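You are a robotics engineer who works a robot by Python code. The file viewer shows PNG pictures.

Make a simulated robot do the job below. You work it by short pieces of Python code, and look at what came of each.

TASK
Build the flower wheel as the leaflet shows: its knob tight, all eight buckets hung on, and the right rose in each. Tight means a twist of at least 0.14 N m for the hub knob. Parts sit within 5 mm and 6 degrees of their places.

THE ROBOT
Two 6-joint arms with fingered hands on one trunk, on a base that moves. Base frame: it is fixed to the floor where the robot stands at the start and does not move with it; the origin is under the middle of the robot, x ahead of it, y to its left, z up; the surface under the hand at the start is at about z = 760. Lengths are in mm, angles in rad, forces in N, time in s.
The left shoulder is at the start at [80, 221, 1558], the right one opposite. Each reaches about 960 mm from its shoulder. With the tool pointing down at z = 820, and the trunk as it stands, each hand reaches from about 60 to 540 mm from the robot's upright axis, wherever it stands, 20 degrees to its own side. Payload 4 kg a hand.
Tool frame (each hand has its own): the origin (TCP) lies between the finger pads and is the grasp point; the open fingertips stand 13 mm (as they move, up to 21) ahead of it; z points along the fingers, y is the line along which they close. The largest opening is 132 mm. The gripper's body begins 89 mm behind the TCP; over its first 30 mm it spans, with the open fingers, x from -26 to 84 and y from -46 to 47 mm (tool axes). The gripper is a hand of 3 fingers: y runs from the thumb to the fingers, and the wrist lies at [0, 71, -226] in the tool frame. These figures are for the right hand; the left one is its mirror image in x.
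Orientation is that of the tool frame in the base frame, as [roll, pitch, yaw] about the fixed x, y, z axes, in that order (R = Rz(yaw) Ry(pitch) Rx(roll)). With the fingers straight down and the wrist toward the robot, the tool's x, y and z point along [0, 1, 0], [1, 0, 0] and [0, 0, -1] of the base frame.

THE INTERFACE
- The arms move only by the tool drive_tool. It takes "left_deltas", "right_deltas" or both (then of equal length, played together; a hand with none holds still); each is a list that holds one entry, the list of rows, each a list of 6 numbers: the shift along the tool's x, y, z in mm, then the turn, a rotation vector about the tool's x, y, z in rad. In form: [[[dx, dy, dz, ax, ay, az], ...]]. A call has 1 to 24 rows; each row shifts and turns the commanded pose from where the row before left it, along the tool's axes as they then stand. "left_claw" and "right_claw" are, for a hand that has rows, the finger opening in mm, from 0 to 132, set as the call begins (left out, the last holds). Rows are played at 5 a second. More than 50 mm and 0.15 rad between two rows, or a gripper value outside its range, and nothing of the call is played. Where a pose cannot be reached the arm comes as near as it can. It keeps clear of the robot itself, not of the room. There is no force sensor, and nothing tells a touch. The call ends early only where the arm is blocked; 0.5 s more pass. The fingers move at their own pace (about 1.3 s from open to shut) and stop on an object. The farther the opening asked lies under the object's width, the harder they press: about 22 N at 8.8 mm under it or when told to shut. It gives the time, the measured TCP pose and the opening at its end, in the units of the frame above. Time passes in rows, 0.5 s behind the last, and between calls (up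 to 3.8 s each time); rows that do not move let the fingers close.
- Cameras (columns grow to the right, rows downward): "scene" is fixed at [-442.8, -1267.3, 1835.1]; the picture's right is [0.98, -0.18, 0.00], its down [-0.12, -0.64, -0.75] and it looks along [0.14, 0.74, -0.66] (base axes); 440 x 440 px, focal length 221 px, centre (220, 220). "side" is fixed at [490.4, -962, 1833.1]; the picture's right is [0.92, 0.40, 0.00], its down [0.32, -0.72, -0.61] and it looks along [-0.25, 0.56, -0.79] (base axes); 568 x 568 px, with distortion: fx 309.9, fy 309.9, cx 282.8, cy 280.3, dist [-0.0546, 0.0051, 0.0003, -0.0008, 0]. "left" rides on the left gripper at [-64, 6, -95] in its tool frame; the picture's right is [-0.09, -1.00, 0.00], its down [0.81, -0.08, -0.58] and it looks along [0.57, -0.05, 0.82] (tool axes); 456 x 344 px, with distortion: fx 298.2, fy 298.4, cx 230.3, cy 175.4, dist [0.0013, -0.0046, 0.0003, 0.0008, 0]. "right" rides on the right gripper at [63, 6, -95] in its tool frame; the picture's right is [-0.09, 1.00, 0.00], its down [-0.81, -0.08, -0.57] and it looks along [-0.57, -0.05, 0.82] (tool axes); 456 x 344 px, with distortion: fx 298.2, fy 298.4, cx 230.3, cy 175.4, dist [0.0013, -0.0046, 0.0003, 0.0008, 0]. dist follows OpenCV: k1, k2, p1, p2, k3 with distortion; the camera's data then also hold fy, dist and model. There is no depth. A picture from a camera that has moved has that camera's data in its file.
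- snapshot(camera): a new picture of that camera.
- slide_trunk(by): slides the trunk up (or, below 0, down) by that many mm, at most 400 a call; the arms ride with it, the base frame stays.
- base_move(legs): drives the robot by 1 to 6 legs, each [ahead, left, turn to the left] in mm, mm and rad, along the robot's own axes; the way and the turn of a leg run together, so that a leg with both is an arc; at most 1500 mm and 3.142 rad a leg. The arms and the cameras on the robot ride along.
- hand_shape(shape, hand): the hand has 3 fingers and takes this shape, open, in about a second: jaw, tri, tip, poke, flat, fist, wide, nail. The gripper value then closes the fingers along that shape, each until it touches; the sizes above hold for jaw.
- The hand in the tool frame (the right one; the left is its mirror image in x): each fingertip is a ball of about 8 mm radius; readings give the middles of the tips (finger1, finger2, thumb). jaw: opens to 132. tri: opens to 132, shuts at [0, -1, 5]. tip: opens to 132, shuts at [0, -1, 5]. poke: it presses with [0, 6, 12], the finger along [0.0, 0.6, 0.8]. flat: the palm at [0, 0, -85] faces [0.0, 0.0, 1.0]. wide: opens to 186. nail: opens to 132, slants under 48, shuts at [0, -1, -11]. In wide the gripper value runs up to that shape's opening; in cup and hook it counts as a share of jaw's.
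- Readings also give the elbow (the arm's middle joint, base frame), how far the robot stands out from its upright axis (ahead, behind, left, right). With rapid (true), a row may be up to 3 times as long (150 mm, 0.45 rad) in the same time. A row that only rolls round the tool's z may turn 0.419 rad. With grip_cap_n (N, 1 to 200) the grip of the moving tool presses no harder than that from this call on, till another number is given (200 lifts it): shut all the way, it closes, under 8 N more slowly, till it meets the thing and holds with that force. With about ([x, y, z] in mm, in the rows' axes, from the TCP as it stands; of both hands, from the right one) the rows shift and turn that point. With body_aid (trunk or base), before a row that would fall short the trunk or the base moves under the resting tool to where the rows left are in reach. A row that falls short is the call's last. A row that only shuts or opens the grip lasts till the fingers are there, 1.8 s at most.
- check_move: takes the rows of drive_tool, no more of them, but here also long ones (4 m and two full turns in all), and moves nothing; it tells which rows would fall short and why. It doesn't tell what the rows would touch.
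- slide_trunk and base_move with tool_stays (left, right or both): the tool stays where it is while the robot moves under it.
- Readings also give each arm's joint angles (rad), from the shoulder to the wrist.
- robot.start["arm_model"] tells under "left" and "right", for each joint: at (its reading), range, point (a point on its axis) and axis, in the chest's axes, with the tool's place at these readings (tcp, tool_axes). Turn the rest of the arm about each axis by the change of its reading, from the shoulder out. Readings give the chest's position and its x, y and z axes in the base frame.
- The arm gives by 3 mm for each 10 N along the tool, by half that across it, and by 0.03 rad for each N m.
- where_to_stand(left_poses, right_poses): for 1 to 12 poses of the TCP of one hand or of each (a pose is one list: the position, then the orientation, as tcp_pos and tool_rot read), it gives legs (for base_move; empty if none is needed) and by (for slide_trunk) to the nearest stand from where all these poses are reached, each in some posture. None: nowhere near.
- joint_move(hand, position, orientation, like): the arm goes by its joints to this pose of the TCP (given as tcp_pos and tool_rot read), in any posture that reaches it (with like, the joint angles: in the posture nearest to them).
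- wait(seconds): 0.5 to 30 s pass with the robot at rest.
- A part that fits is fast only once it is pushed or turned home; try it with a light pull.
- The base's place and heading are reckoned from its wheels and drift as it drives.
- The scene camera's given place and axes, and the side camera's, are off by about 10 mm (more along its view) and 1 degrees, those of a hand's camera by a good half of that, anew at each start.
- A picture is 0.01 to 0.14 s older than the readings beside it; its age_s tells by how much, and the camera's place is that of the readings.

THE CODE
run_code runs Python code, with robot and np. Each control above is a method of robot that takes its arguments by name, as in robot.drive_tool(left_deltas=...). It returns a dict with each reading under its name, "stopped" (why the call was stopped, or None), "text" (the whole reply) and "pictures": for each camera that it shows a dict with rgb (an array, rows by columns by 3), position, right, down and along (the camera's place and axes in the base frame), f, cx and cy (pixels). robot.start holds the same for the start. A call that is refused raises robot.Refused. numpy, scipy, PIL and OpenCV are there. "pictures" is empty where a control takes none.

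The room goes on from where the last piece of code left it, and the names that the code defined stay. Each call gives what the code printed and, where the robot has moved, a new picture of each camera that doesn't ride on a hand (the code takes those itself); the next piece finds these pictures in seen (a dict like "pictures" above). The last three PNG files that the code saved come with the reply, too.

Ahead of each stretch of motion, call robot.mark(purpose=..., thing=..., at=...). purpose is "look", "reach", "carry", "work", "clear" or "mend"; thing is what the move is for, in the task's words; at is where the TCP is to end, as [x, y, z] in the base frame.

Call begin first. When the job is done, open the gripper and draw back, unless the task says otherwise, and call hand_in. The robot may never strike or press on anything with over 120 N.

Request:
begin()

```text
The code runs in /workdir/runs/start0.
clock: 0.0
left_tcp_pos: [599.9, 219.9, 941.5]
left_tool_rot: [-3.141, 0.001, 1.571]
left_finger_gap: 132.0
left_shape: jaw
left_fingertips: [[-12.1, 73.8, 4.1], [12.2, 73.8, 5.0], [-0.1, -74.8, 3.6]]
left_joint angles: [0.0, 0.684, 0.0, 0.634, 0.0, -2.014, 0.0]
left_elbow: [347.1, 222.0, 1290.9]
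right_tcp_pos: [214.5, -625.6, 942.2]
right_tool_rot: [-3.139, 0.0, 1.573]
right_finger_gap: 131.8
right_shape: jaw
right_fingertips: [[11.6, 73.9, 4.2], [-11.8, 73.6, 4.9], [-0.2, -74.5, 3.9]]
right_joint angles: [1.105, 0.19, 0.0, 1.408, -0.648, -1.885, -1.218]
right_elbow: [130.4, -319.5, 1196.6]
trunk travel left (down, up): [-811.0, 29.0]
robot x, y, heading: [4.9, -1.1, -0.002]
stands out: [726.0, 290.0, 291.0, 675.0]
chest position: [3.6, -1.9, 1557.9]
chest axes: [[1.0, 0.0, -0.0024], [0.0, 1.0, 0.0009], [0.0024, -0.0009, 1.0]]
at 0 s; pictures: scene, side
```

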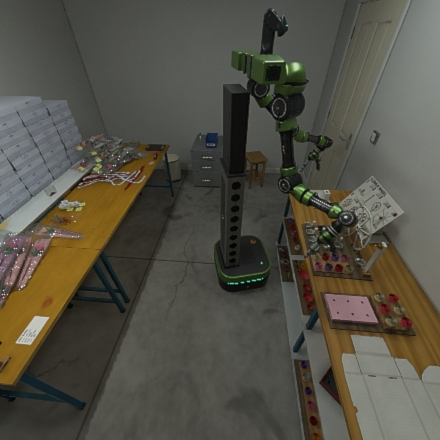

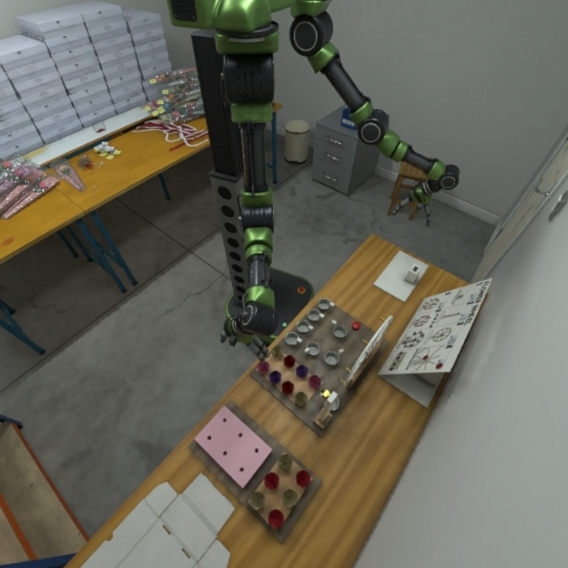

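```python
import numpy as np, cv2
from PIL import Image
print(robot.start.keys())
print(robot.start['arm_model'])
P={}
for c in ['scene','side','left','right']:
    r=robot.snapshot(camera=c)
    p=r['pictures'][c]; P[c]=p
    print(c,{k:v for k,v in p.items() if k!='rgb'})
print(r['text'])
def save(img,name,s=2,box=None):
    if box: img=img[box[1]:box[3],box[0]:box[2]]
    Image.fromarray(cv2.resize(img,None,fx=s,fy=s,interpolation=cv2.INTER_CUBIC)).save(name)
save(P['side']['rgb'],'a.png',4,(230,230,510,460))
save(P['left']['rgb'],'b.png',2)
save(P['right']['rgb'],'c.png',2)
```

```text
dict_keys(['stopped', 'text', 'clock', 'left_tcp_pos', 'left_tool_rot', 'left_finger_gap', 'left_shape', 'left_fingertips', 'left_joint angles', 'left_elbow', 'right_tcp_pos', 'right_tool_rot', 'right_finger_gap', 'right_shape', 'right_fingertips', 'right_joint angles', 'right_elbow', 'trunk travel left (down, up)', 'robot x, y, heading', 'stands out', 'chest position', 'chest axes', 'pictures', 'arm_model'])
{'left': {'at': [0.00017, 0.68399, 0.0, 0.6339, 0.00017, -2.01481, 0.0], 'range': [[-1.8675, 1.8675], [-1.15192, 2.16421], [0.0, 0.0], [0.03491, 2.56563], [-2.86234, 2.86234], [-2.00713, 2.00713], [-3.00197, 3.00197]], 'point': [[76.0, 222.4, 103.7], [76.2, 222.3, 0.1], [147.5, 222.2, -86.9], [343.3, 222.1, -265.9], [439.9, 222.0, -329.8], [665.2, 222.0, -387.4], [620.4, 221.9, -441.2]], 'axis': [[-0.0024, 0.0009, 1.0], [0.0001, -1.0, 0.0009], [0.0, 0.0, 0.0], [0.0001, -1.0, 0.0009], [-0.9688, 0.0001, 0.2479], [0.0002, -1.0, 0.0011], [0.64, 0.001, 0.7684]], 'slides': [False, False, False, False, False, False, False], 'tcp': [595.3, 221.7, -613.3], 'tool_axes': [[-0.0002, 1.0, -0.0011], [1.0, 0.0002, 0.0036], [0.0036, -0.0011, -1.0]]}, 'right': {'at': [1.1041, 0.18989, 0.0, 1.40761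, -0.64682, -1.88513, -1.21876], 'range': [[-1.8675, 1.8675], [-1.15192, 2.16421], [0.0, 0.0], [0.03491, 2.56563], [-2.86234, 2.86234], [-2.00713, 2.00713], [-3.00197, 3.00197]], 'point': [[76.0, -219.3, 104.1], [76.2, -219.4, 0.5], [86.1, -238.5, -109.9], [125.7, -316.2, -360.4], [175.5, -414.9, -395.1], [280.1, -622.5, -388.5], [235.3, -622.5, -442.3]], 'axis': [[0.0024, -0.0009, -1.0], [-0.8931, -0.4499, -0.0017], [0.0, 0.0, 0.0], [-0.8931, -0.4499, -0.0017], [0.4497, -0.8927, 0.0287], [-0.7214, -0.3441, 0.601], [-0.6398, -0.0007, -0.7685]], 'slides': [False, False, False, False, False, False, False], 'tcp': [210.2, -622.7, -614.4], 'tool_axes': [[0.0001, 1.0, -0.001], [1.0, -0.0001, 0.0038], [0.0038, -0.001, -1.0]]}}
scene {'position': array([ -442.8, -1267.3,  1835.1]), 'right': array([ 0.9831, -0.1831,  0.    ]), 'down': array([-0.1201, -0.6449, -0.7548]), 'along': array([ 0.1382,  0.742 , -0.656 ]), 'f': 220.8, 'cx': 220.0, 'cy': 220.0, 'age_s': 0.095}
side {'position': array([ 490.4, -962. , 1833.1]), 'right': array([0.9159, 0.4013, 0.    ]), 'down': array([ 0.3173, -0.7242, -0.6123]), 'along': array([-0.2457,  0.5608, -0.7907]), 'f': 309.9, 'cx': 282.8, 'cy': 280.3, 'fy': 309.9, 'dist': array([-0.0546,  0.0051,  0.0003, -0.0008,  0.    ]), 'model': 'radial', 'age_s': 0.073}
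left {'position': array([ 605.1,  154.9, 1037.7]), 'right': array([-0.9959, -0.091 ,  0.0026]), 'down': array([-0.0729,  0.8141,  0.5761]), 'along': array([-0.0546,  0.5735, -0.8174]), 'f': 298.2, 'cx': 230.3, 'cy': 175.4, 'fy': 298.4, 'dist': array([ 0.0013, -0.0046,  0.0003,  0.0008,  0.    ]), 'model': 'radial', 'age_s': 0.054}
right {'position': array([ 220.5, -562.6, 1034.5]), 'right': array([ 0.9958, -0.0918, -0.0018]), 'down': array([-0.074 , -0.8148,  0.575 ]), 'along': array([-0.0542, -0.5724, -0.8182]), 'f': 298.2, 'cx': 230.3, 'cy': 175.4, 'fy': 298.4, 'dist': array([ 0.0013, -0.0046,  0.0003,  0.0008,  0.    ]), 'model': 'radial', 'age_s': 0.022}
taken
at 0 s; pictures: a.png, b.png, c.png
```

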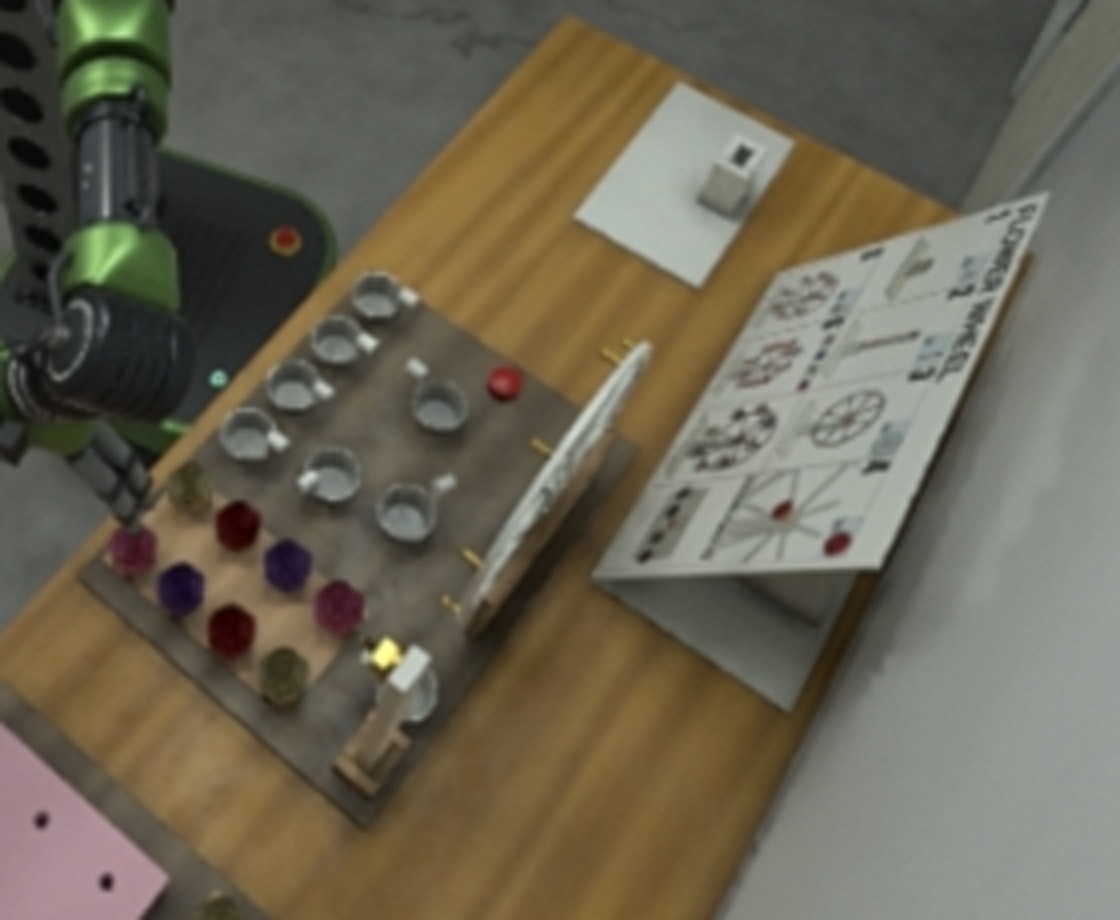

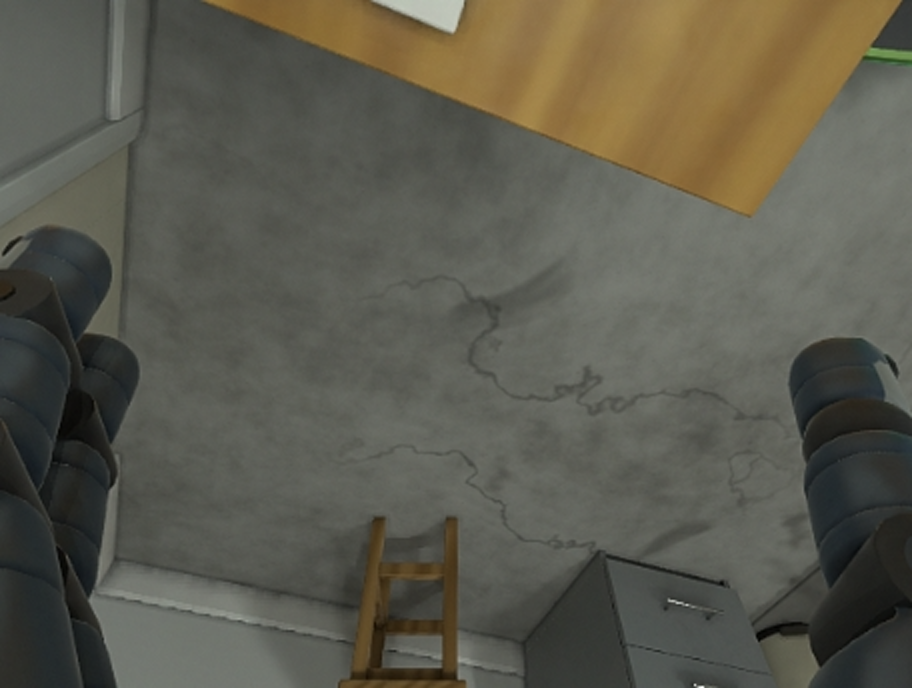

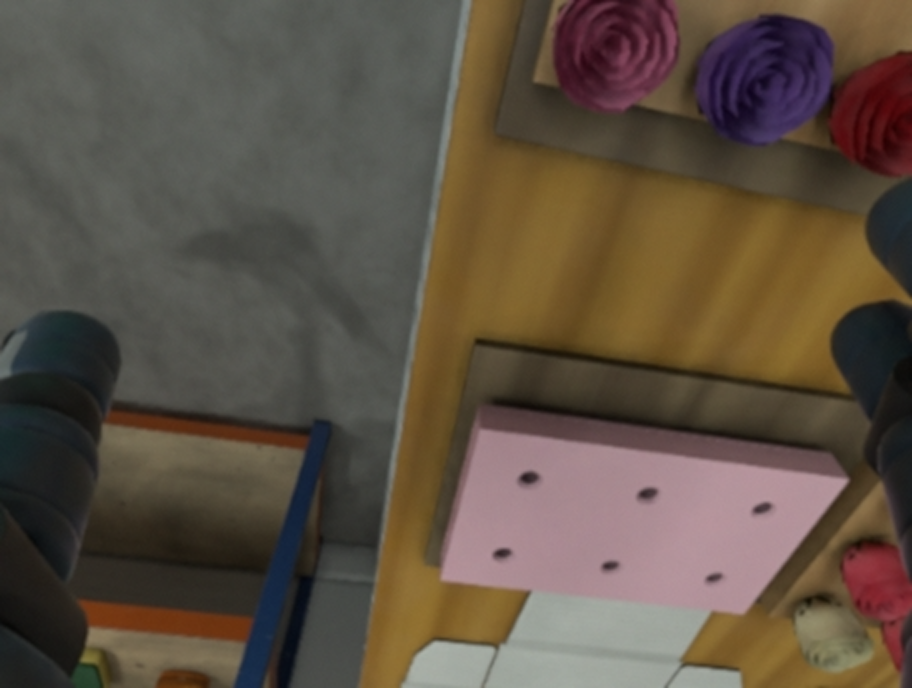

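```python
from scipy.spatial.transform import Rotation as Rot
np.set_printoptions(precision=3,suppress=True,linewidth=150)
def K(p): return np.array([[p['f'],0,p['cx']],[0,p.get('fy',p['f']),p['cy']],[0,0,1.]])
def D(p): return np.array(p.get('dist',np.zeros(5)),float)
def RC(p):
    M=np.array([p['right'],p['down'],p['along']],float).T
    u,s,vt=np.linalg.svd(M); return u@vt
def ray(p,uv):
    x=cv2.undistortPoints(np.array(uv,float).reshape(-1,1,2),K(p),D(p)).reshape(-1,2)
    d=np.c_[x,np.ones(len(x))]@RC(p).T
    d/=np.linalg.norm(d,axis=1)[:,None]
    return d[0] if np.ndim(uv)==1 else d
def onz(p,uv,z):
    d=ray(p,uv); o=np.array(p['position'],float)
    t=(z-o[2])/d[...,2]
    return o+d*np.asarray(t)[...,None]
def proj(p,X):
    X=np.array(X,float); Xc=(X.reshape(-1,3)-p['position'])@RC(p)
    uv=cv2.projectPoints(Xc,np.zeros(3),np.zeros(3),K(p),D(p))[0].reshape(-1,2)
    return uv[0] if X.ndim==1 else uv
def tri(obs):
    A=np.zeros((3,3));b=np.zeros(3)
    for p,uv in obs:
        d=ray(p,uv);M=np.eye(3)-np.outer(d,d);A+=M;b+=M@p['position']
    X=np.linalg.solve(A,b)
    return X,[np.round(proj(p,X)-uv,1) for p,uv in obs]
def avg(c,n=8):
    ps=[robot.snapshot(camera=c)['pictures'][c] for i in range(n)]
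    p=dict(ps[0]); p['rgb']=np.clip(np.mean([q['rgb'].astype(float) for q in ps],0),0,255).astype(np.uint8); return p
S0=avg('side',12); C0=avg('scene',12)
q=np.array([[1046,195],[880,568],[597,577],[780,272]])/4+230-0.375
H=cv2.getPerspectiveTransform(q.astype(np.float32),np.float32([[20,20],[1020,20],[1020,720],[20,720]]))
im=cv2.warpPerspective(S0['rgb'],H,(1040,740),flags=cv2.INTER_LANCZOS4)
# mirrored?
Image.fromarray(im).save('a.png')
save(C0['rgb'],'b.png',7,(285,165,425,300))
save(S0['rgb'],'c.png',7,(245,290,405,445))
for nm,uv in dict(tl=(380,272),bl=(80,575),br=(365,825),tr=(637,450),tabcorner=(568,17),knob=(505,383)).items():
    print(nm,onz(S0,np.array(uv)/4+230-.375,760))
```

```text
tl [ 354.925 -214.661  760.   ]
bl [ 217.133 -633.05   760.   ]
br [ 519.896 -726.391  760.   ]
tr [ 648.508 -311.827  760.   ]
tabcorner [445.406 245.476 760.   ]
knob [ 511.932 -291.28   760.   ]
at 0 s; pictures: a.png, b.png, c.png
```

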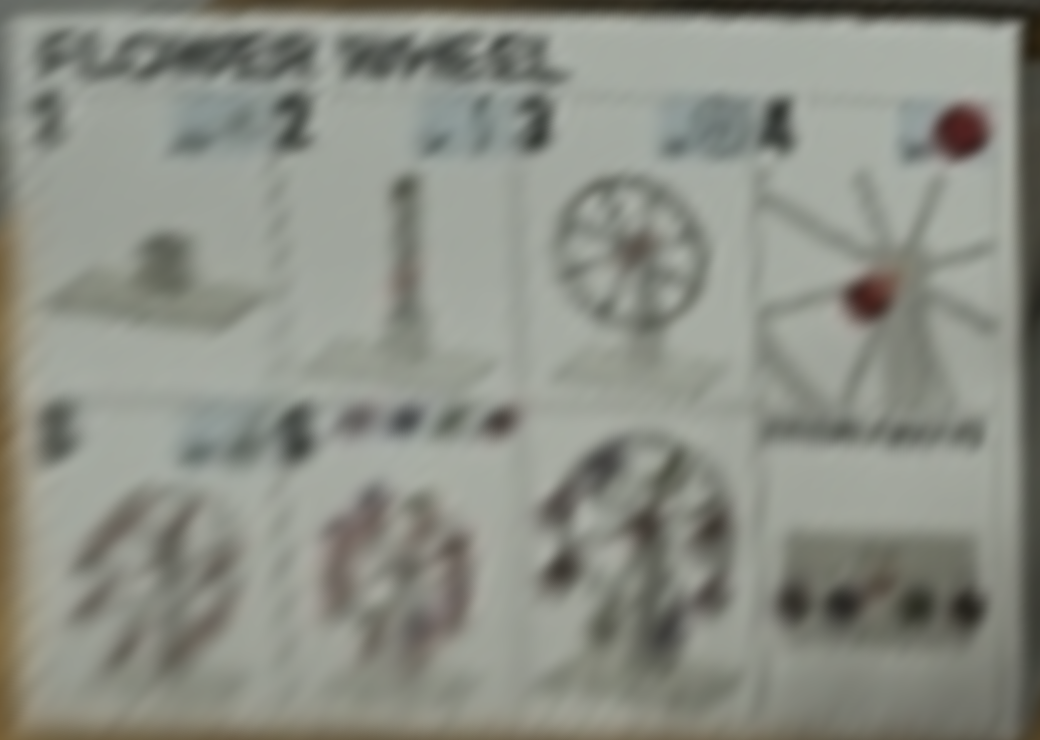

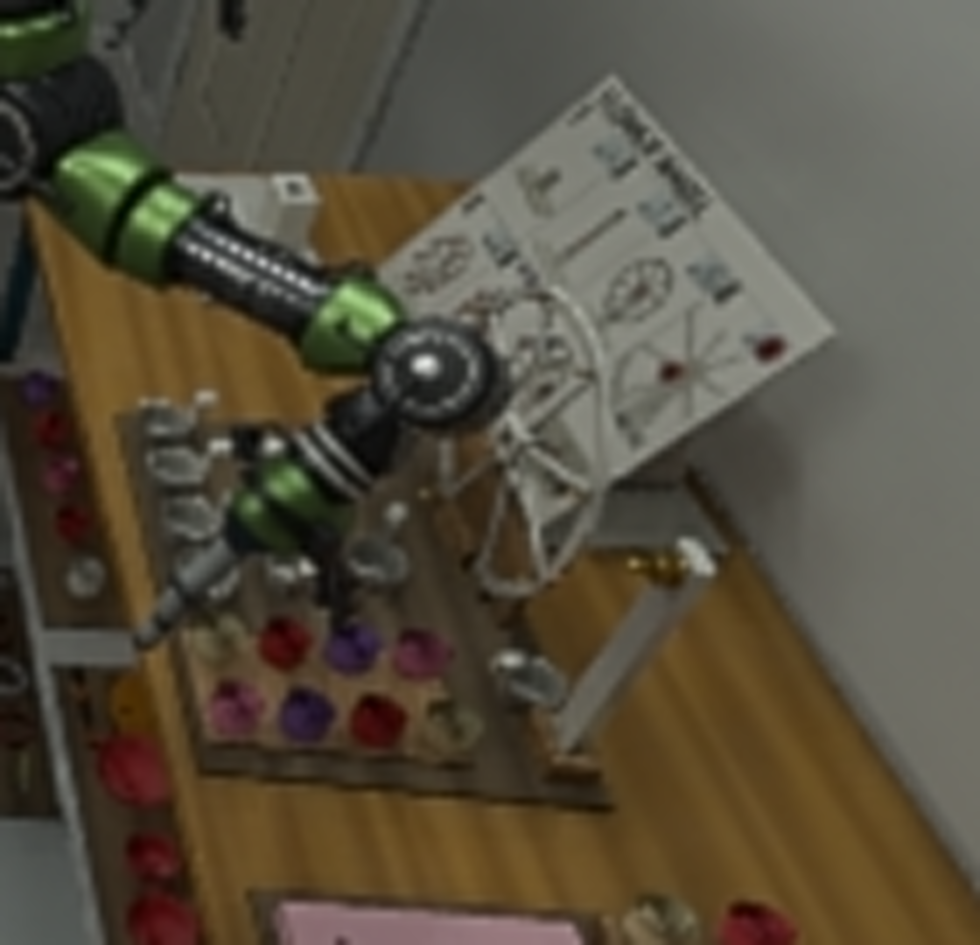

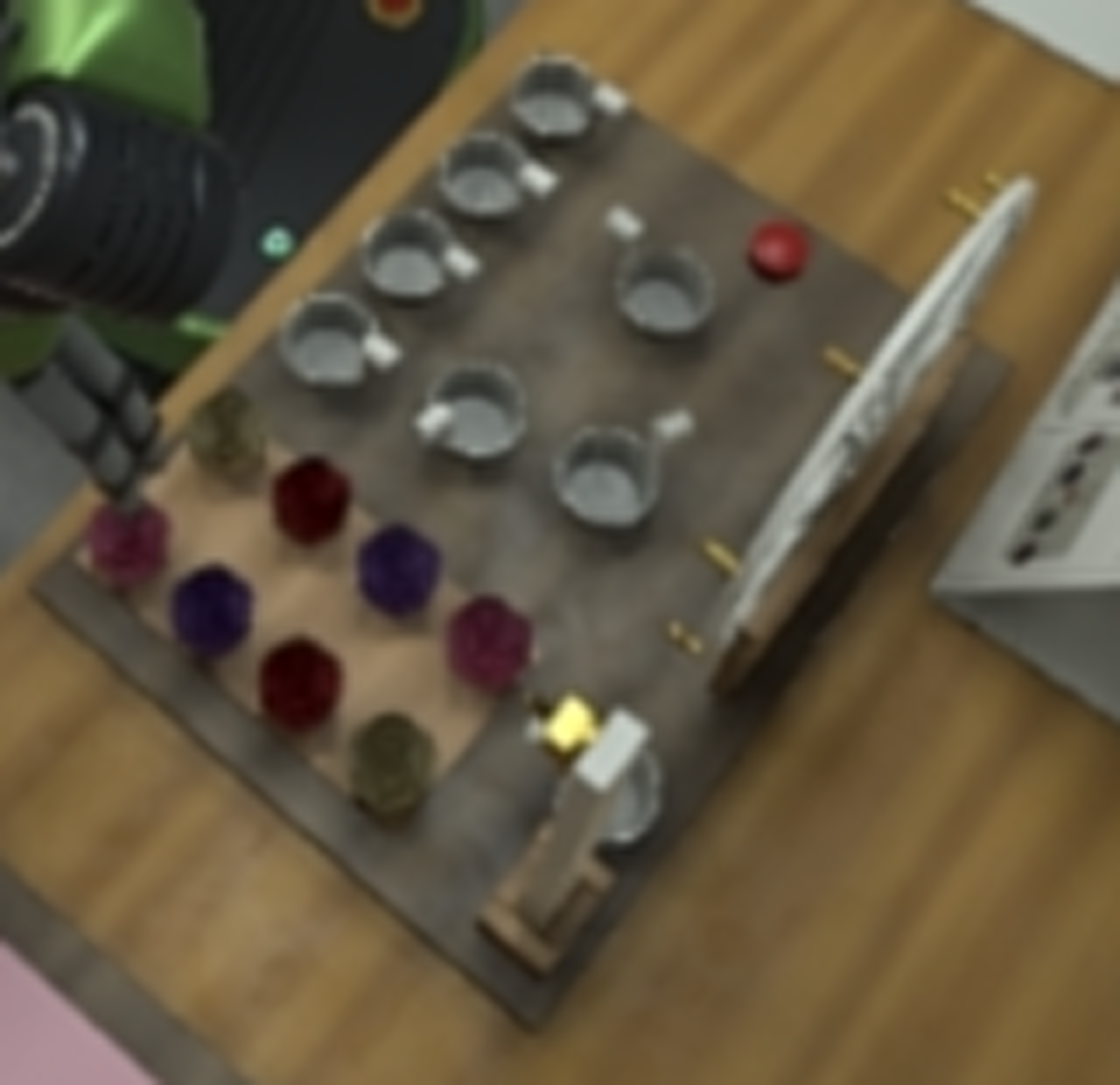

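```python
def s4(u,v): return np.array([u,v])/4+230-.375
def s7(u,v): return np.array([u,v])/7+np.array([245,290])-3/7
def c7(u,v): return np.array([u,v])/7+np.array([285,165])-3/7
pts={'leafTL':(s4(1046,195),c7(612,73)),'leafTR':(s4(880,568),c7(836,330)),'leafBR':(s4(597,577),c7(545,525)),
'towertop':(s7(612,748),c7(695,556)),'socket':(s4(742,155),c7(293,188)),'trayBR':(s7(533,1030),c7(612,806)),'trayBL':(s7(30,590),c7(200,772)),
'rosepink':(s7(127,541),c7(237,706)),'roseolive':(s7(390,765),c7(449,727)),'rosepink2':(s7(490,642),c7(421,652)),'hub':(s7(860,435),c7(510,432)),'axletip':(s7(535,705),c7(632,563)),'towerfoot':(s7(545,905),c7(565,745)),
'hook':(s7(675,424),c7(396,513)),'hook1':(s7(610,98),c7(206,398))}
for k,(a,b) in pts.items(): print(k,*tri([(S0,a),(C0,b)]))
for nm,uv in dict(b1=(679,83),b2=(794,143),b3=(696,286),b4=(575,216),leafBL=(780,272),standback=(792,708),edge=(0,640),wall=(1035,255),wall2=(720,915)).items():
    print(nm,onz(S0,s4(*uv),765))
AM=robot.start['arm_model']
def FKc(hand,q):
    m=AM[hand]; R=np.eye(3); t=np.zeros(3); pts=[]
    for i in range(7):
        p=np.array(m['point'][i]); a=np.array(m['axis'][i])
        pts.append(R@p+t)
        if np.linalg.norm(a)<.5: continue
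        Ri=Rot.from_rotvec(a/np.linalg.norm(a)*(q[i]-m['at'][i])).as_matrix()
        t=R@(p-Ri@p)+t; R=R@Ri
    return R@np.array(m['tcp'])+t, R@np.array(m['tool_axes']).T, np.array(pts)
st=robot.start
for h in ['left','right']:
    p,R,pp=FKc(h,st[h+'_joint angles']); print(p+st['chest position'],R,pp)
```

```text
leafTL [ 878.933  -99.241 1039.863] [array([ 0.2, -2.7]), array([0.6, 1.2])]
leafTR [ 778.465 -494.861 1036.989] [array([-0.1, -2.4]), array([0.8, 0.9])]
leafBR [ 633.562 -471.381  813.166] [array([ 0. , -1.4]), array([0.5, 0.6])]
towertop [ 506.065 -676.797 1015.597] [array([ 0.1, -1.7]), array([0.7, 0.7])]
socket [666.629  29.218 845.197] [array([ 0.1, -1.6]), array([0.3, 0.8])]
trayBR [ 518.521 -729.215  779.012] [array([ 0.1, -1.4]), array([0.6, 0.6])]
trayBL [ 216.948 -635.459  771.709] [array([ 0.1, -1.1]), array([0.4, 0.6])]
rosepink [ 257.625 -603.041  805.516] [array([ 0.1, -1.4]), array([0.5, 0.8])]
roseolive [ 417.568 -652.185  803.524] [array([ 0.1, -1.5]), array([0.6, 0.7])]
rosepink2 [ 440.146 -579.17   805.327] [array([ 0.1, -1.4]), array([0.5, 0.7])]
hub [ 565.874 -456.122  918.102] [array([ 0.1, -3.6]), array([1.2, 1.6])]
axletip [ 473.349 -665.731 1000.465] [array([ 0.1, -2.4]), array([0.9, 1. ])]
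towerfoot [ 505.094 -680.704  796.287] [array([ 0.1, -1.5]), array([0.6, 0.7])]
hook [ 488.24  -450.116  835.018] [array([ 0.1, -1.2]), array([0.4, 0.6])]
hook1 [ 396.933 -276.473  835.602] [array([ 0.1, -1.4]), array([0.4, 0.7])]
b1 [594.341 183.242 765.   ]
b2 [734.892 142.871 765.   ]
b3 [ 665.389 -102.435  765.   ]
b4 [526.387 -63.122 765.   ]
leafBL [745.141 -48.417 765.   ]
standback [ 821.625 -501.352  765.   ]
edge [ 181.948 -714.179  765.   ]
wall [1002.517   87.512  765.   ]
wall2 [ 794.096 -682.067  765.   ]
[599.124 219.752 944.574] [[ 0.     1.     0.005]
 [ 1.    -0.    -0.001]
 [-0.001  0.005 -1.   ]] [[  76.     222.4    103.7  ]
 [  76.2    222.3      0.1  ]
 [ 147.501  222.188  -86.899]
 [ 343.303  222.055 -265.897]
 [ 439.91   221.938 -329.787]
 [ 665.216  221.9   -387.362]
 [ 620.466  221.818 -441.203]]
[ 213.284 -625.081  943.738] [[ 0.002  1.     0.003]
 [ 1.    -0.002 -0.003]
 [-0.003  0.003 -1.   ]] [[  76.    -219.3    104.1  ]
 [  76.2   -219.4      0.5  ]
 [  86.088 -238.519 -109.898]
 [ 125.631 -316.279 -360.388]
 [ 175.35  -415.039 -395.033]
 [ 279.761 -622.731 -388.317]
 [ 234.919 -622.75  -442.082]]
at 0 s; pictures: none, as the robot has not moved
```

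```python
from scipy.spatial.transform import Slerp
from scipy.optimize import least_squares
import pickle
ST=dict(robot.start)
def Rof(e): return Rot.from_euler('xyz',e).as_matrix()
def Eof(R): return Rot.from_matrix(R).as_euler('xyz')
def rv(v): return Rot.from_rotvec(np.array(v,float)).as_matrix()
def lg(R): return Rot.from_matrix(R).as_rotvec()
def nz(v): v=np.array(v,float); return v/np.linalg.norm(v)
def meas(h,s=None):
    s=s or ST; return np.array(s[h+'_tcp_pos'],float),Rof(s[h+'_tool_rot'])
CMD={h:meas(h) for h in ['left','right']}
def chest(s=None):
    s=s or ST; M=np.array(s['chest axes']).T; u,_,vt=np.linalg.svd(M)
    return np.array(s['chest position'],float),u@vt
JI=[0,1,3,4,5,6]
def rod(a,t):
    Kx=np.array([[0,-a[2],a[1]],[a[2],0,-a[0]],[-a[1],a[0],0]]);return np.eye(3)+np.sin(t)*Kx+(1-np.cos(t))*Kx@Kx
AMn={h:dict(P=np.array(AM[h]['point']),A=np.array([nz(a) if np.linalg.norm(a)>.5 else a for a in AM[h]['axis']],float),at=np.array(AM[h]['at']),rg=np.array(AM[h]['range']),tcp=np.array(AM[h]['tcp']),R=Rot.from_matrix(np.array(AM[h]['tool_axes']).T).as_matrix()) for h in AM}
def FK(h,q,ch=None):
    m=AMn[h]; c,Rc=ch or chest(); R=Rc.copy(); t=c.copy(); pts=[];ax=[]
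    for i in range(7):
        p=m['P'][i]; pts.append(R@p+t); ax.append(R@m['A'][i])
        if i==2: continue
        Ri=rod(m['A'][i],q[i]-m['at'][i]); t=R@(p-Ri@p)+t; R=R@Ri
    return R@m['tcp']+t,R@m['R'],np.array(pts),np.array(ax)
def IK(h,p,R,q0,ch=None,it=40,clip=True):
    q=np.array(q0,float); m=AMn[h]; ch=ch or chest()
    for k in range(it):
        pp,RR,pts,ax=FK(h,q,ch); e=np.r_[(p-pp)/300,lg(R@RR.T)]
        if np.linalg.norm(e)<1e-4: break
        J=np.array([np.r_[np.cross(ax[i],pp-pts[i])/300,ax[i]] for i in JI]).T
        dq=J.T@np.linalg.solve(J@J.T+1e-4*np.eye(6),e); n=np.abs(dq).max()
        if n>.4: dq*=.4/n
        q[JI]+=dq
        if clip: q=np.clip(q,m['rg'][:,0],m['rg'][:,1])
    return q,np.linalg.norm(e)
def margin(h,q):
    rg=AMn[h]['rg']; return np.minimum(q-rg[:,0],rg[:,1]-q)[JI].min()
def allIK(h,p,R,ch=None,n=25):
    rg=AMn[h]['rg']; out=[]; rs=np.random.RandomState(0)
    for k in range(n):
        q,e=IK(h,p,R,rs.uniform(rg[:,0],rg[:,1]),ch)
        if e<1e-3 and not any(np.abs(q-o).max()<.05 for o in out): out.append(q)
    return out
def frame(z,y):
    z=nz(z); y=nz(np.array(y,float)-z*np.dot(y,z)); return np.c_[np.cross(y,z),y,z]
th=np.radians(-16); U=np.array([np.cos(th),np.sin(th),0]); V=np.array([-np.sin(th),np.cos(th),0]); Z=np.array([0,0,1.])
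def nat(h,pitch,yaw=-16,roll=0):
    # natural pose: tool z at heading yaw (deg), pitched down, camera on top; roll about tool z
    a=np.radians(yaw);b=np.radians(pitch); u=np.array([np.cos(a),np.sin(a),0]); v=np.array([-np.sin(a),np.cos(a),0])
    return frame(u*np.cos(b)-Z*np.sin(b),v if h=='left' else -v)@rv([0,0,np.radians(roll)])
def path(start,wps,step=40,astep=.13,blend=25,ease=True):
    # dense polyline through way points with rounded corners, resampled into rows
    L=[start]+list(wps); Pd=[start[0]];Qd=[Rot.from_matrix(start[1]).as_quat()]; corners=[]
    for (p0,R0),(p1,R1) in zip(L[:-1],L[1:]):
        p1=np.array(p1,float);w=lg(R0.T@R1); c=max(np.linalg.norm(p1-p0)/step,np.linalg.norm(w)/astep); n=max(1,int(np.ceil(c*20)))
        for k in range(1,n+1):
            Pd.append(p0+(p1-p0)*k/n); qq=Rot.from_matrix(R0@rv(w*k/n)).as_quat(); Qd.append(qq if qq@Qd[-1]>0 else -qq)
    X=np.c_[np.array(Pd),np.array(Qd)]; w=int(20*blend/step)
    if w>0 and len(wps)>1:
        Y=X.copy()
        for i in range(len(X)):
            k=min(w,i,len(X)-1-i); Y[i]=X[i-k:i+k+1].mean(0)
        X=Y
    T=(len(X)-1)/20; n=max(1,int(np.ceil(T-1e-6)))
    if ease and n>=3:
        wt=np.ones(n+1); wt[0]=.6; wt[-1]=.4
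    else: wt=np.ones(n)
    s=np.cumsum(wt)/wt.sum()*(len(X)-1)
    out=[]
    for x in s:
        i=min(int(x),len(X)-2); f=x-i; y=X[i]*(1-f)+X[i+1]*f; out.append((y[:3],Rot.from_quat(y[3:]).as_matrix()))
    return out
def rows(start,poses):
    out=[];p0,R0=start
    for p,R in poses:
        out.append([float(x) for x in np.r_[R0.T@(p-p0),lg(R0.T@R)]]); p0,R0=p,R
    return out
def sim(h,poses,q0=None,ch=None,verbose=True):
    q=np.array(ST[h+'_joint angles'] if q0 is None else q0); Q=[];E=[];q00=q
    for p,R in poses:
        q,e=IK(h,p,R,q,ch);Q.append(q);E.append(e)
    Q=np.array(Q)
    if verbose: print(h,'n',len(Q),'maxerr %.4f'%max(E),'minmargin %.2f'%min(margin(h,q) for q in Q),'maxstep %.2f'%np.abs(np.diff(np.r_[[q00],Q],axis=0)).max(),'qend',Q[-1])
    return Q,np.array(E)
LOG=[]
def upd(r):
    global ST
    ST={**ST,**{k:v for k,v in r.items() if k!='pictures'}}
    if r.get('stopped'): print('STOPPED',r['stopped']); print(r['text'])
    return r
def rep(h):
    p,R=meas(h); print(h,'t',ST['clock'],'pos',p,'err',p-CMD[h][0],'rot err',lg(R@CMD[h][1].T),'gap',ST[h+'_finger_gap'],'q',np.array(ST[h+'_joint angles']))
def play(L=None,Rr=None,lc=None,rc=None,quiet=False,**kw):
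    n=max(len(L or []),len(Rr or [])); seq={}
    for h,ps in (('left',L),('right',Rr)):
        if ps: seq[h]=list(ps)+[ps[-1]]*(n-len(ps))
    nch=int(np.ceil(n/24)); sz=int(np.ceil(n/nch))
    for i in range(0,n,sz):
        a=dict(kw)
        for h in seq:
            a[h+'_deltas']=[rows(CMD[h],seq[h][i:i+sz])]
            c=lc if h=='left' else rc
            if c is not None: a[h+'_claw']=float(c)
        r=upd(robot.drive_tool(**a))
        for h in seq: CMD[h]=seq[h][min(i+sz,n)-1]
        LOG.append(dict(ST))
        if r.get('stopped'):
            for h in seq: rep(h)
            raise RuntimeError('stopped')
    if not quiet:
        for h in seq: rep(h)
    return r
def go(h,wps,claw=None,step=40,astep=.13,blend=25,ease=True,**kw):
    ps=path(CMD[h],wps,step,astep,blend,ease)
    return play(L=ps,lc=claw,**kw) if h=='left' else play(Rr=ps,rc=claw,**kw)
def chk(h,ps):
    for i in range(0,1):
        k=max(1,int(np.ceil(len(ps)/24))); sub=ps[::-1][::k][::-1]
        print(robot.check_move(**{h+'_deltas':[rows(CMD[h],sub)]})['text'])
def mark(pu,thing,at): robot.mark(purpose=pu,thing=thing,at=[float(x) for x in at])
CAMOFF={'left':np.array([-64,6,-95.]),'right':np.array([63,6,-95.])}
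def campose(h,p,R):
    p0,R0=meas(h,robot.start); c=P[h]; Rt=R0.T@RC(c); o=R0.T@(c['position']-p0); Rw=R@Rt
    d=dict(c); d.update(position=p+R@o,right=Rw[:,0],down=Rw[:,1],along=Rw[:,2]); return d
leaf=np.array([[879,-99,1040],[778,-495,1037],[634,-471,813],[735,-75,815.]])
RL=nat('left',5,-20); pL=np.array([585,-210,1050.])
print(proj(campose('left',pL,RL),leaf), campose('left',pL,RL)['position'])
ps=path(CMD['left'],[(np.array([570,60,1050.]),Rot.from_matrix(CMD['left'][1]).as_matrix()@rv(lg(CMD['left'][1].T@RL)*.55)),(pL,RL)])
Q,E=sim('left',ps); print(Q); chk('left',ps)
for nm,uv in dict(topleft=(1030,183),right=(725,640),rackL=(965,345),rackR=(720,690)).items():
    print(nm,[onz(S0,s7(*uv),z) for z in (790,900,1000)])
```

```text
[[ 23.463   9.994]
 [402.022  40.538]
 [390.279 258.881]
 [ 50.739 267.811]] [ 502.09  -174.364 1123.228]
left n 16 maxerr 0.1230 minmargin 0.00 maxstep 0.44 qend [-0.734  0.192  0.     1.11   2.117 -0.37  -0.543]
[[ 0.004  0.626  0.     0.763  0.073 -2.007  0.028]
 [ 0.011  0.529  0.     0.975  0.198 -2.007  0.091]
 [ 0.017  0.449  0.     1.138  0.325 -2.007  0.164]
 [ 0.02   0.377  0.     1.272  0.447 -2.007  0.238]
 [ 0.019  0.308  0.     1.388  0.561 -2.007  0.307]
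 [ 0.013  0.241  0.     1.49   0.663 -1.963  0.367]
 [ 0.002  0.175  0.     1.578  0.753 -1.874  0.415]
 [-0.018  0.11   0.     1.653  0.831 -1.765  0.45 ]
 [-0.072  0.057  0.     1.683  0.893 -1.609  0.471]
 [-0.159  0.022  0.     1.669  0.946 -1.412  0.475]
 [-0.257  0.003  0.     1.633  1.003 -1.201  0.462]
 [-0.365  0.002  0.     1.572  1.077 -0.98   0.422]
 [-0.477  0.024  0.     1.482  1.191 -0.757  0.335]
 [-0.588  0.072  0.     1.359  1.402 -0.548  0.147]
 [-0.694  0.15   0.     1.193  1.846 -0.394 -0.279]
 [-0.734  0.192  0.     1.11   2.117 -0.37  -0.543]]
left hand would fall short: row 1, 2, 3, 4, 5, 6, 7, 8 (row 1: joint 5 at its end (1 is at the shoulder); short by 13.0 mm and 0.07 rad; another posture of the arm reaches the last pose; with body_aid the robot looks for a place from which the rows are in reach)
left fingertips at the last pose, as now bent (base frame): [[614.0, -142.0, 1063.0], [612.0, -141.0, 1039.0], [561.0, -281.0, 1051.0]]
topleft [array([ 630.221, -211.465,  790.   ]), array([ 615.476, -290.613,  900.   ]), array([ 602.072, -362.565, 1000.   ])]
right [array([ 546.3  , -531.708,  790.   ]), array([ 540.405, -577.084,  900.   ]), array([ 535.046, -618.336, 1000.   ])]
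rackL [array([ 618.79 , -326.213,  790.   ]), array([ 605.251, -393.26 ,  900.   ]), array([ 592.942, -454.211, 1000.   ])]
rackR [array([ 551.2  , -556.425,  790.   ]), array([ 544.788, -599.195,  900.   ]), array([ 538.959, -638.077, 1000.   ])]
at 0 s; pictures: scene, side
```

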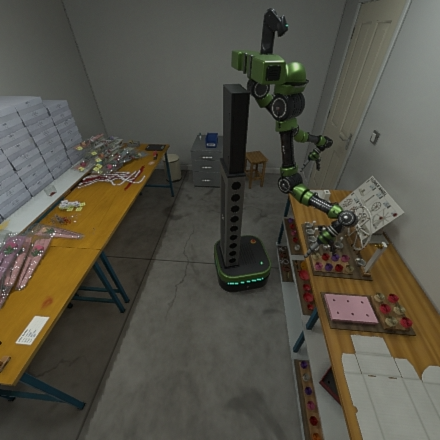

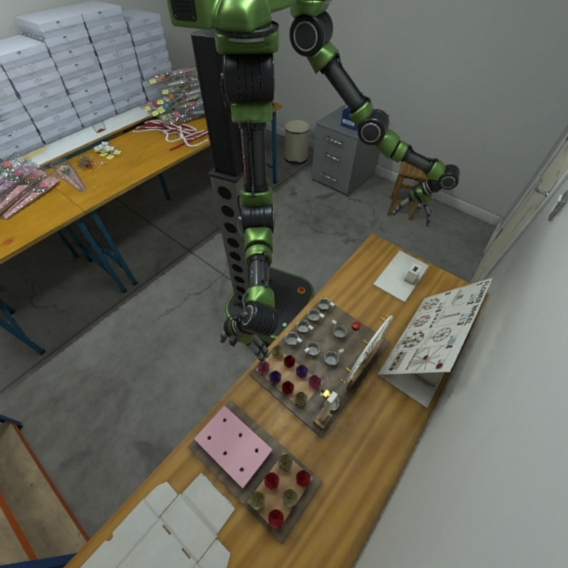

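```python
def jpath(h,qs,end=None,start=None,q0=None,step=40,astep=.13,ch=None):
    # smooth way through joint vectors, as tool poses
    start=start or CMD[h]
    if q0 is None: q0,_=IK(h,*start,ST[h+'_joint angles'],ch,clip=False)
    Qs=np.array([q0]+list(qs)); from scipy.interpolate import PchipInterpolator as PI
    d=np.r_[0,np.cumsum(np.linalg.norm(np.diff(Qs,axis=0),axis=1)+1e-6)]
    f=PI(d,Qs); pts=[FK(h,f(s),ch)[:2] for s in np.linspace(0,d[-1],60)[1:]]
    if end is not None: pts[-1]=end
    return path(start,pts,step,astep,blend=0)
def path(start,wps,step=40,astep=.13,blend=25,ease=True):
    L=[start]+list(wps); X=[];c=[0]
    for p,R in L:
        qq=Rot.from_matrix(R).as_quat()
        if X and qq@X[-1][3:]<0: qq=-qq
        X.append(np.r_[p,qq])
    for (p0,R0),(p1,R1) in zip(L[:-1],L[1:]):
        c.append(c[-1]+1e-6+max(np.linalg.norm(np.array(p1)-p0)/step,np.linalg.norm(lg(R0.T@R1))/astep))
    c=np.array(c);X=np.array(X);T=c[-1]; N=max(2,int(T*20)+1); s=np.linspace(0,T,N)
    Pd=np.array([np.interp(s,c,X[:,i]) for i in range(3)]).T
    Qd=Slerp(c,Rot.from_quat(X[:,3:]))(np.clip(s,0,T)).as_quat()
    for i in range(1,N):
        if Qd[i]@Qd[i-1]<0: Qd[i]*=-1
    X=np.c_[Pd,Qd]; w=int(20*blend/step)
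    if w>0 and len(wps)>1:
        Y=X.copy()
        for i in range(N):
            k=min(w,i,N-1-i); Y[i]=X[i-k:i+k+1].mean(0)
        X=Y
    n=max(1,int(np.ceil(T-1e-3)))
    if ease and n>=3: wt=np.ones(n+1); wt[0]=.6; wt[-1]=.4
    else: wt=np.ones(n)
    out=[]
    for x in np.cumsum(wt)/wt.sum()*(N-1):
        i=min(int(x),N-2); f=x-i; y=X[i]*(1-f)+X[i+1]*f; out.append((y[:3],Rot.from_quat(y[3:]).as_matrix()))
    return out
RL=nat('left',8,-22); pL=np.array([590,-215,1060.])
print(proj(campose('left',pL,RL),leaf))
q1,e=IK('left',pL,RL,Q[-1]); print(q1,e)
pm=np.array([600,70,960.]);Rm=nat('left',35,-10)
for q in allIK('left',pm,Rm): print(q)
qm,e=IK('left',pm,Rm,[0,.3,0,1.2,.8,-1.3,.4])
print(proj(campose('left',pm,Rm),np.array([[667,29,845],[594,183,765],[735,143,765],[665,-102,765],[526,-63,765.]])))
ps=jpath('left',[qm],end=(pm,Rm)); sim('left',ps); print(np.array([p for p,R in ps])); chk('left',ps)
```

```text
[[  3.638   9.881]
 [392.918  34.954]
 [379.608 250.5  ]
 [ 46.676 270.258]]
[-0.715  0.192  0.     1.177  1.792 -0.379 -0.189] 8.411831459391957e-08
[-0.138 -0.042  0.     1.452 -2.04   0.842 -2.52 ]
[-0.138 -0.042  0.     1.451  1.102 -0.842  0.622]
[[257.255 139.564]
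 [ 97.624 258.434]
 [137.288 125.01 ]
 [359.013 163.719]
 [358.965 299.535]]
left n 15 maxerr 0.0001 minmargin 0.07 maxstep 0.09 qend [-0.138 -0.042  0.     1.451  1.102 -0.842  0.622]
[[604.75  206.991 930.285]
 [612.178 185.822 915.082]
 [618.627 165.521 904.086]
 [623.942 146.531 897.025]
 [628.006 129.209 893.54 ]
 [630.745 113.814 893.214]
 [632.095 100.553 895.648]
 [632.033  89.54  900.407]
 [630.567  80.805 907.057]
 [627.718  74.331 915.199]
 [623.525  70.048 924.458]
 [618.04   67.838 934.493]
 [611.326  67.55  945.   ]
 [603.454  69.002 955.717]
 [600.     70.    960.   ]]
every row is in reach
left fingertips at the last pose, as now bent (base frame): [[622.0, 142.0, 968.0], [609.0, 144.0, 949.0], [589.0, -4.0, 959.0]]
at 0 s; pictures: scene, side
```

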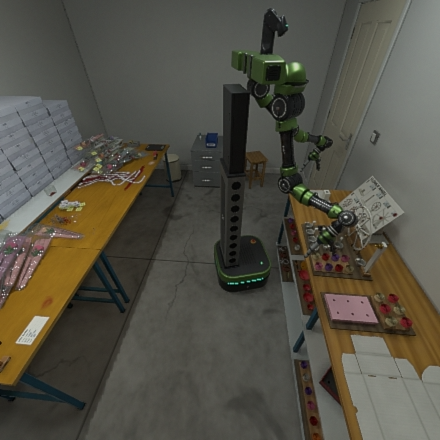

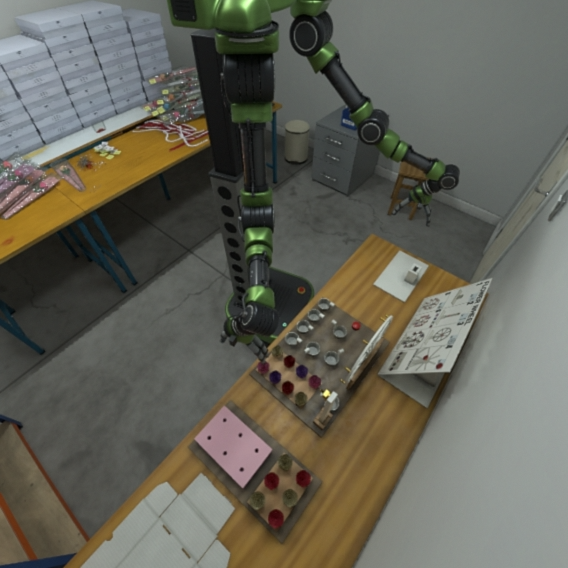

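```python
pm=np.array([610,60,950.])
ps0=jpath('left',[qm],end=(pm,Rm)); n=len(ps0)
ps=[(CMD['left'][0]+(pm-CMD['left'][0])*((i+1)/n)**1.5,R) for i,(p,R) in enumerate(ps0)]
Q,E=sim('left',ps)
assert E.max()<2e-3
mark('look','leaflet and base socket',pm)
play(L=ps)
def snap(c,n=1):
    return avg(c,n)
L1=snap('left',4); save(L1['rgb'],'a.png',2.5)
```

```text
left n 15 maxerr 0.0048 minmargin 0.00 maxstep 0.18 qend [-0.161 -0.003  0.     1.378  1.125 -0.806  0.594]
Traceback (most recent call last):
  File "code6", line 6, in <module>
    assert E.max()<2e-3
           ^^^^^^^^^^^^
AssertionError
at 0 s; pictures: none, as the robot has not moved
```

```python
ps=[(np.r_[p[:2],0]+[0,0,max(p[2],925+25*(i/n))],R) for i,(p,R) in enumerate(ps0)]
ps=[(p*(1-((i+1)/n)**2)+(CMD['left'][0]+(pm-CMD['left'][0])*((i+1)/n))*((i+1)/n)**2,R) for i,(p,R) in enumerate(ps)]
ps[-1]=(pm,Rm)
Q,E=sim('left',ps); print(np.array([p for p,R in ps]))
assert E.max()<2e-3
mark('look','leaflet and base socket',pm)
play(L=ps)
def snap(c,n=1):
    return avg(c,n)
L1=snap('left',4); save(L1['rgb'],'a.png',2.5)
```

```text
left n 15 maxerr 0.0001 minmargin 0.07 maxstep 0.14 qend [-0.161 -0.003  0.     1.378  1.125 -0.806  0.594]
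[[604.77  206.894 930.249]
 [612.074 185.776 926.951]
 [618.082 166.005 928.928]
 [622.553 148.21  930.979]
 [625.375 132.802 933.074]
 [626.536 119.991 935.184]
 [626.133 109.778 937.279]
 [624.388 101.918 939.331]
 [621.609  95.992 941.309]
 [618.191  91.411 943.185]
 [614.605  87.443 944.929]
 [611.388  83.247 946.512]
 [609.127  77.909 948.183]
 [608.451  70.475 950.396]
 [610.     60.    950.   ]]
left t 4.3 pos [607.6  61.6 951.3] err [-2.4  1.6  1.3] rot err [ 0.002 -0.002  0.003] gap 132.0 q [-0.161 -0.016  0.     1.4    1.121 -0.808  0.6  ]
at 4 s; pictures: scene, side, a.png
```

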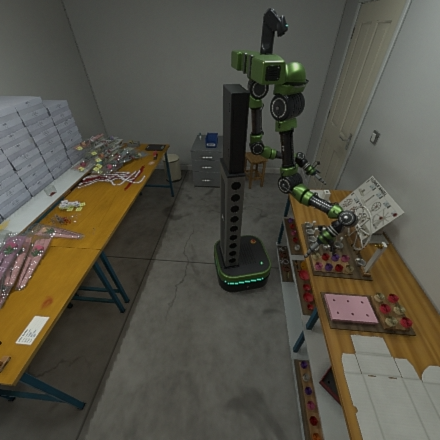

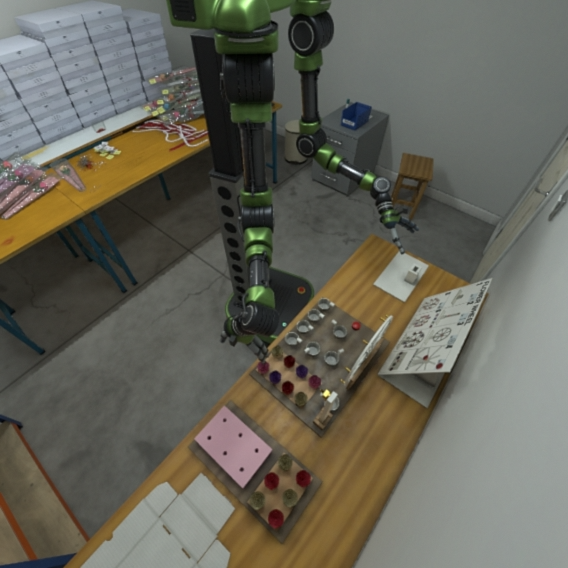

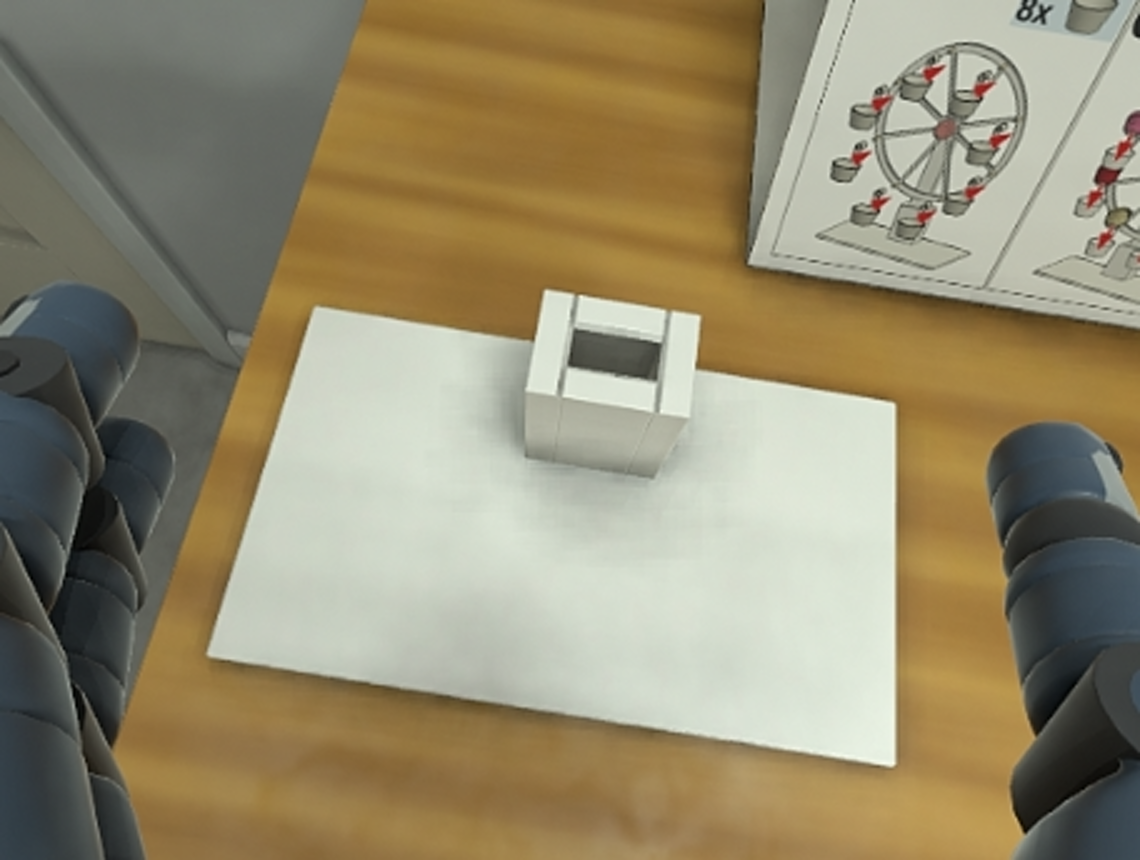

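```python
pm2=np.array([590,-90,1010.]);Rm2=nat('left',20,-16)
ps=path(CMD['left'],[(pm2,Rm2),(pL,RL)]); Q,E=sim('left',ps)
assert E.max()<2e-3
mark('look','leaflet',pL)
play(L=ps[:4]); L2=snap('left',4)
play(L=ps[4:]); L3=snap('left',8)
save(L2['rgb'],'a.png',2.5);save(L3['rgb'],'b.png',3)
```

```text
left n 9 maxerr 0.0001 minmargin 1.06 maxstep 0.18 qend [-0.716  0.196  0.     1.17   1.798 -0.379 -0.195]
left t 5.7 pos [ 590.8  -63.3 1000.3] err [-2.757  0.024  0.97 ] rot err [0.007 0.002 0.008] gap 132.0 q [-0.463 -0.014  0.     1.421  1.253 -0.534  0.454]
left t 7.2 pos [ 588.2 -214.5 1059.1] err [-1.8  0.5 -0.9] rot err [ 0.002 -0.002 -0.001] gap 132.0 q [-0.717  0.18   0.     1.196  1.782 -0.375 -0.18 ]
at 7 s; pictures: scene, side, a.png, b.png
```

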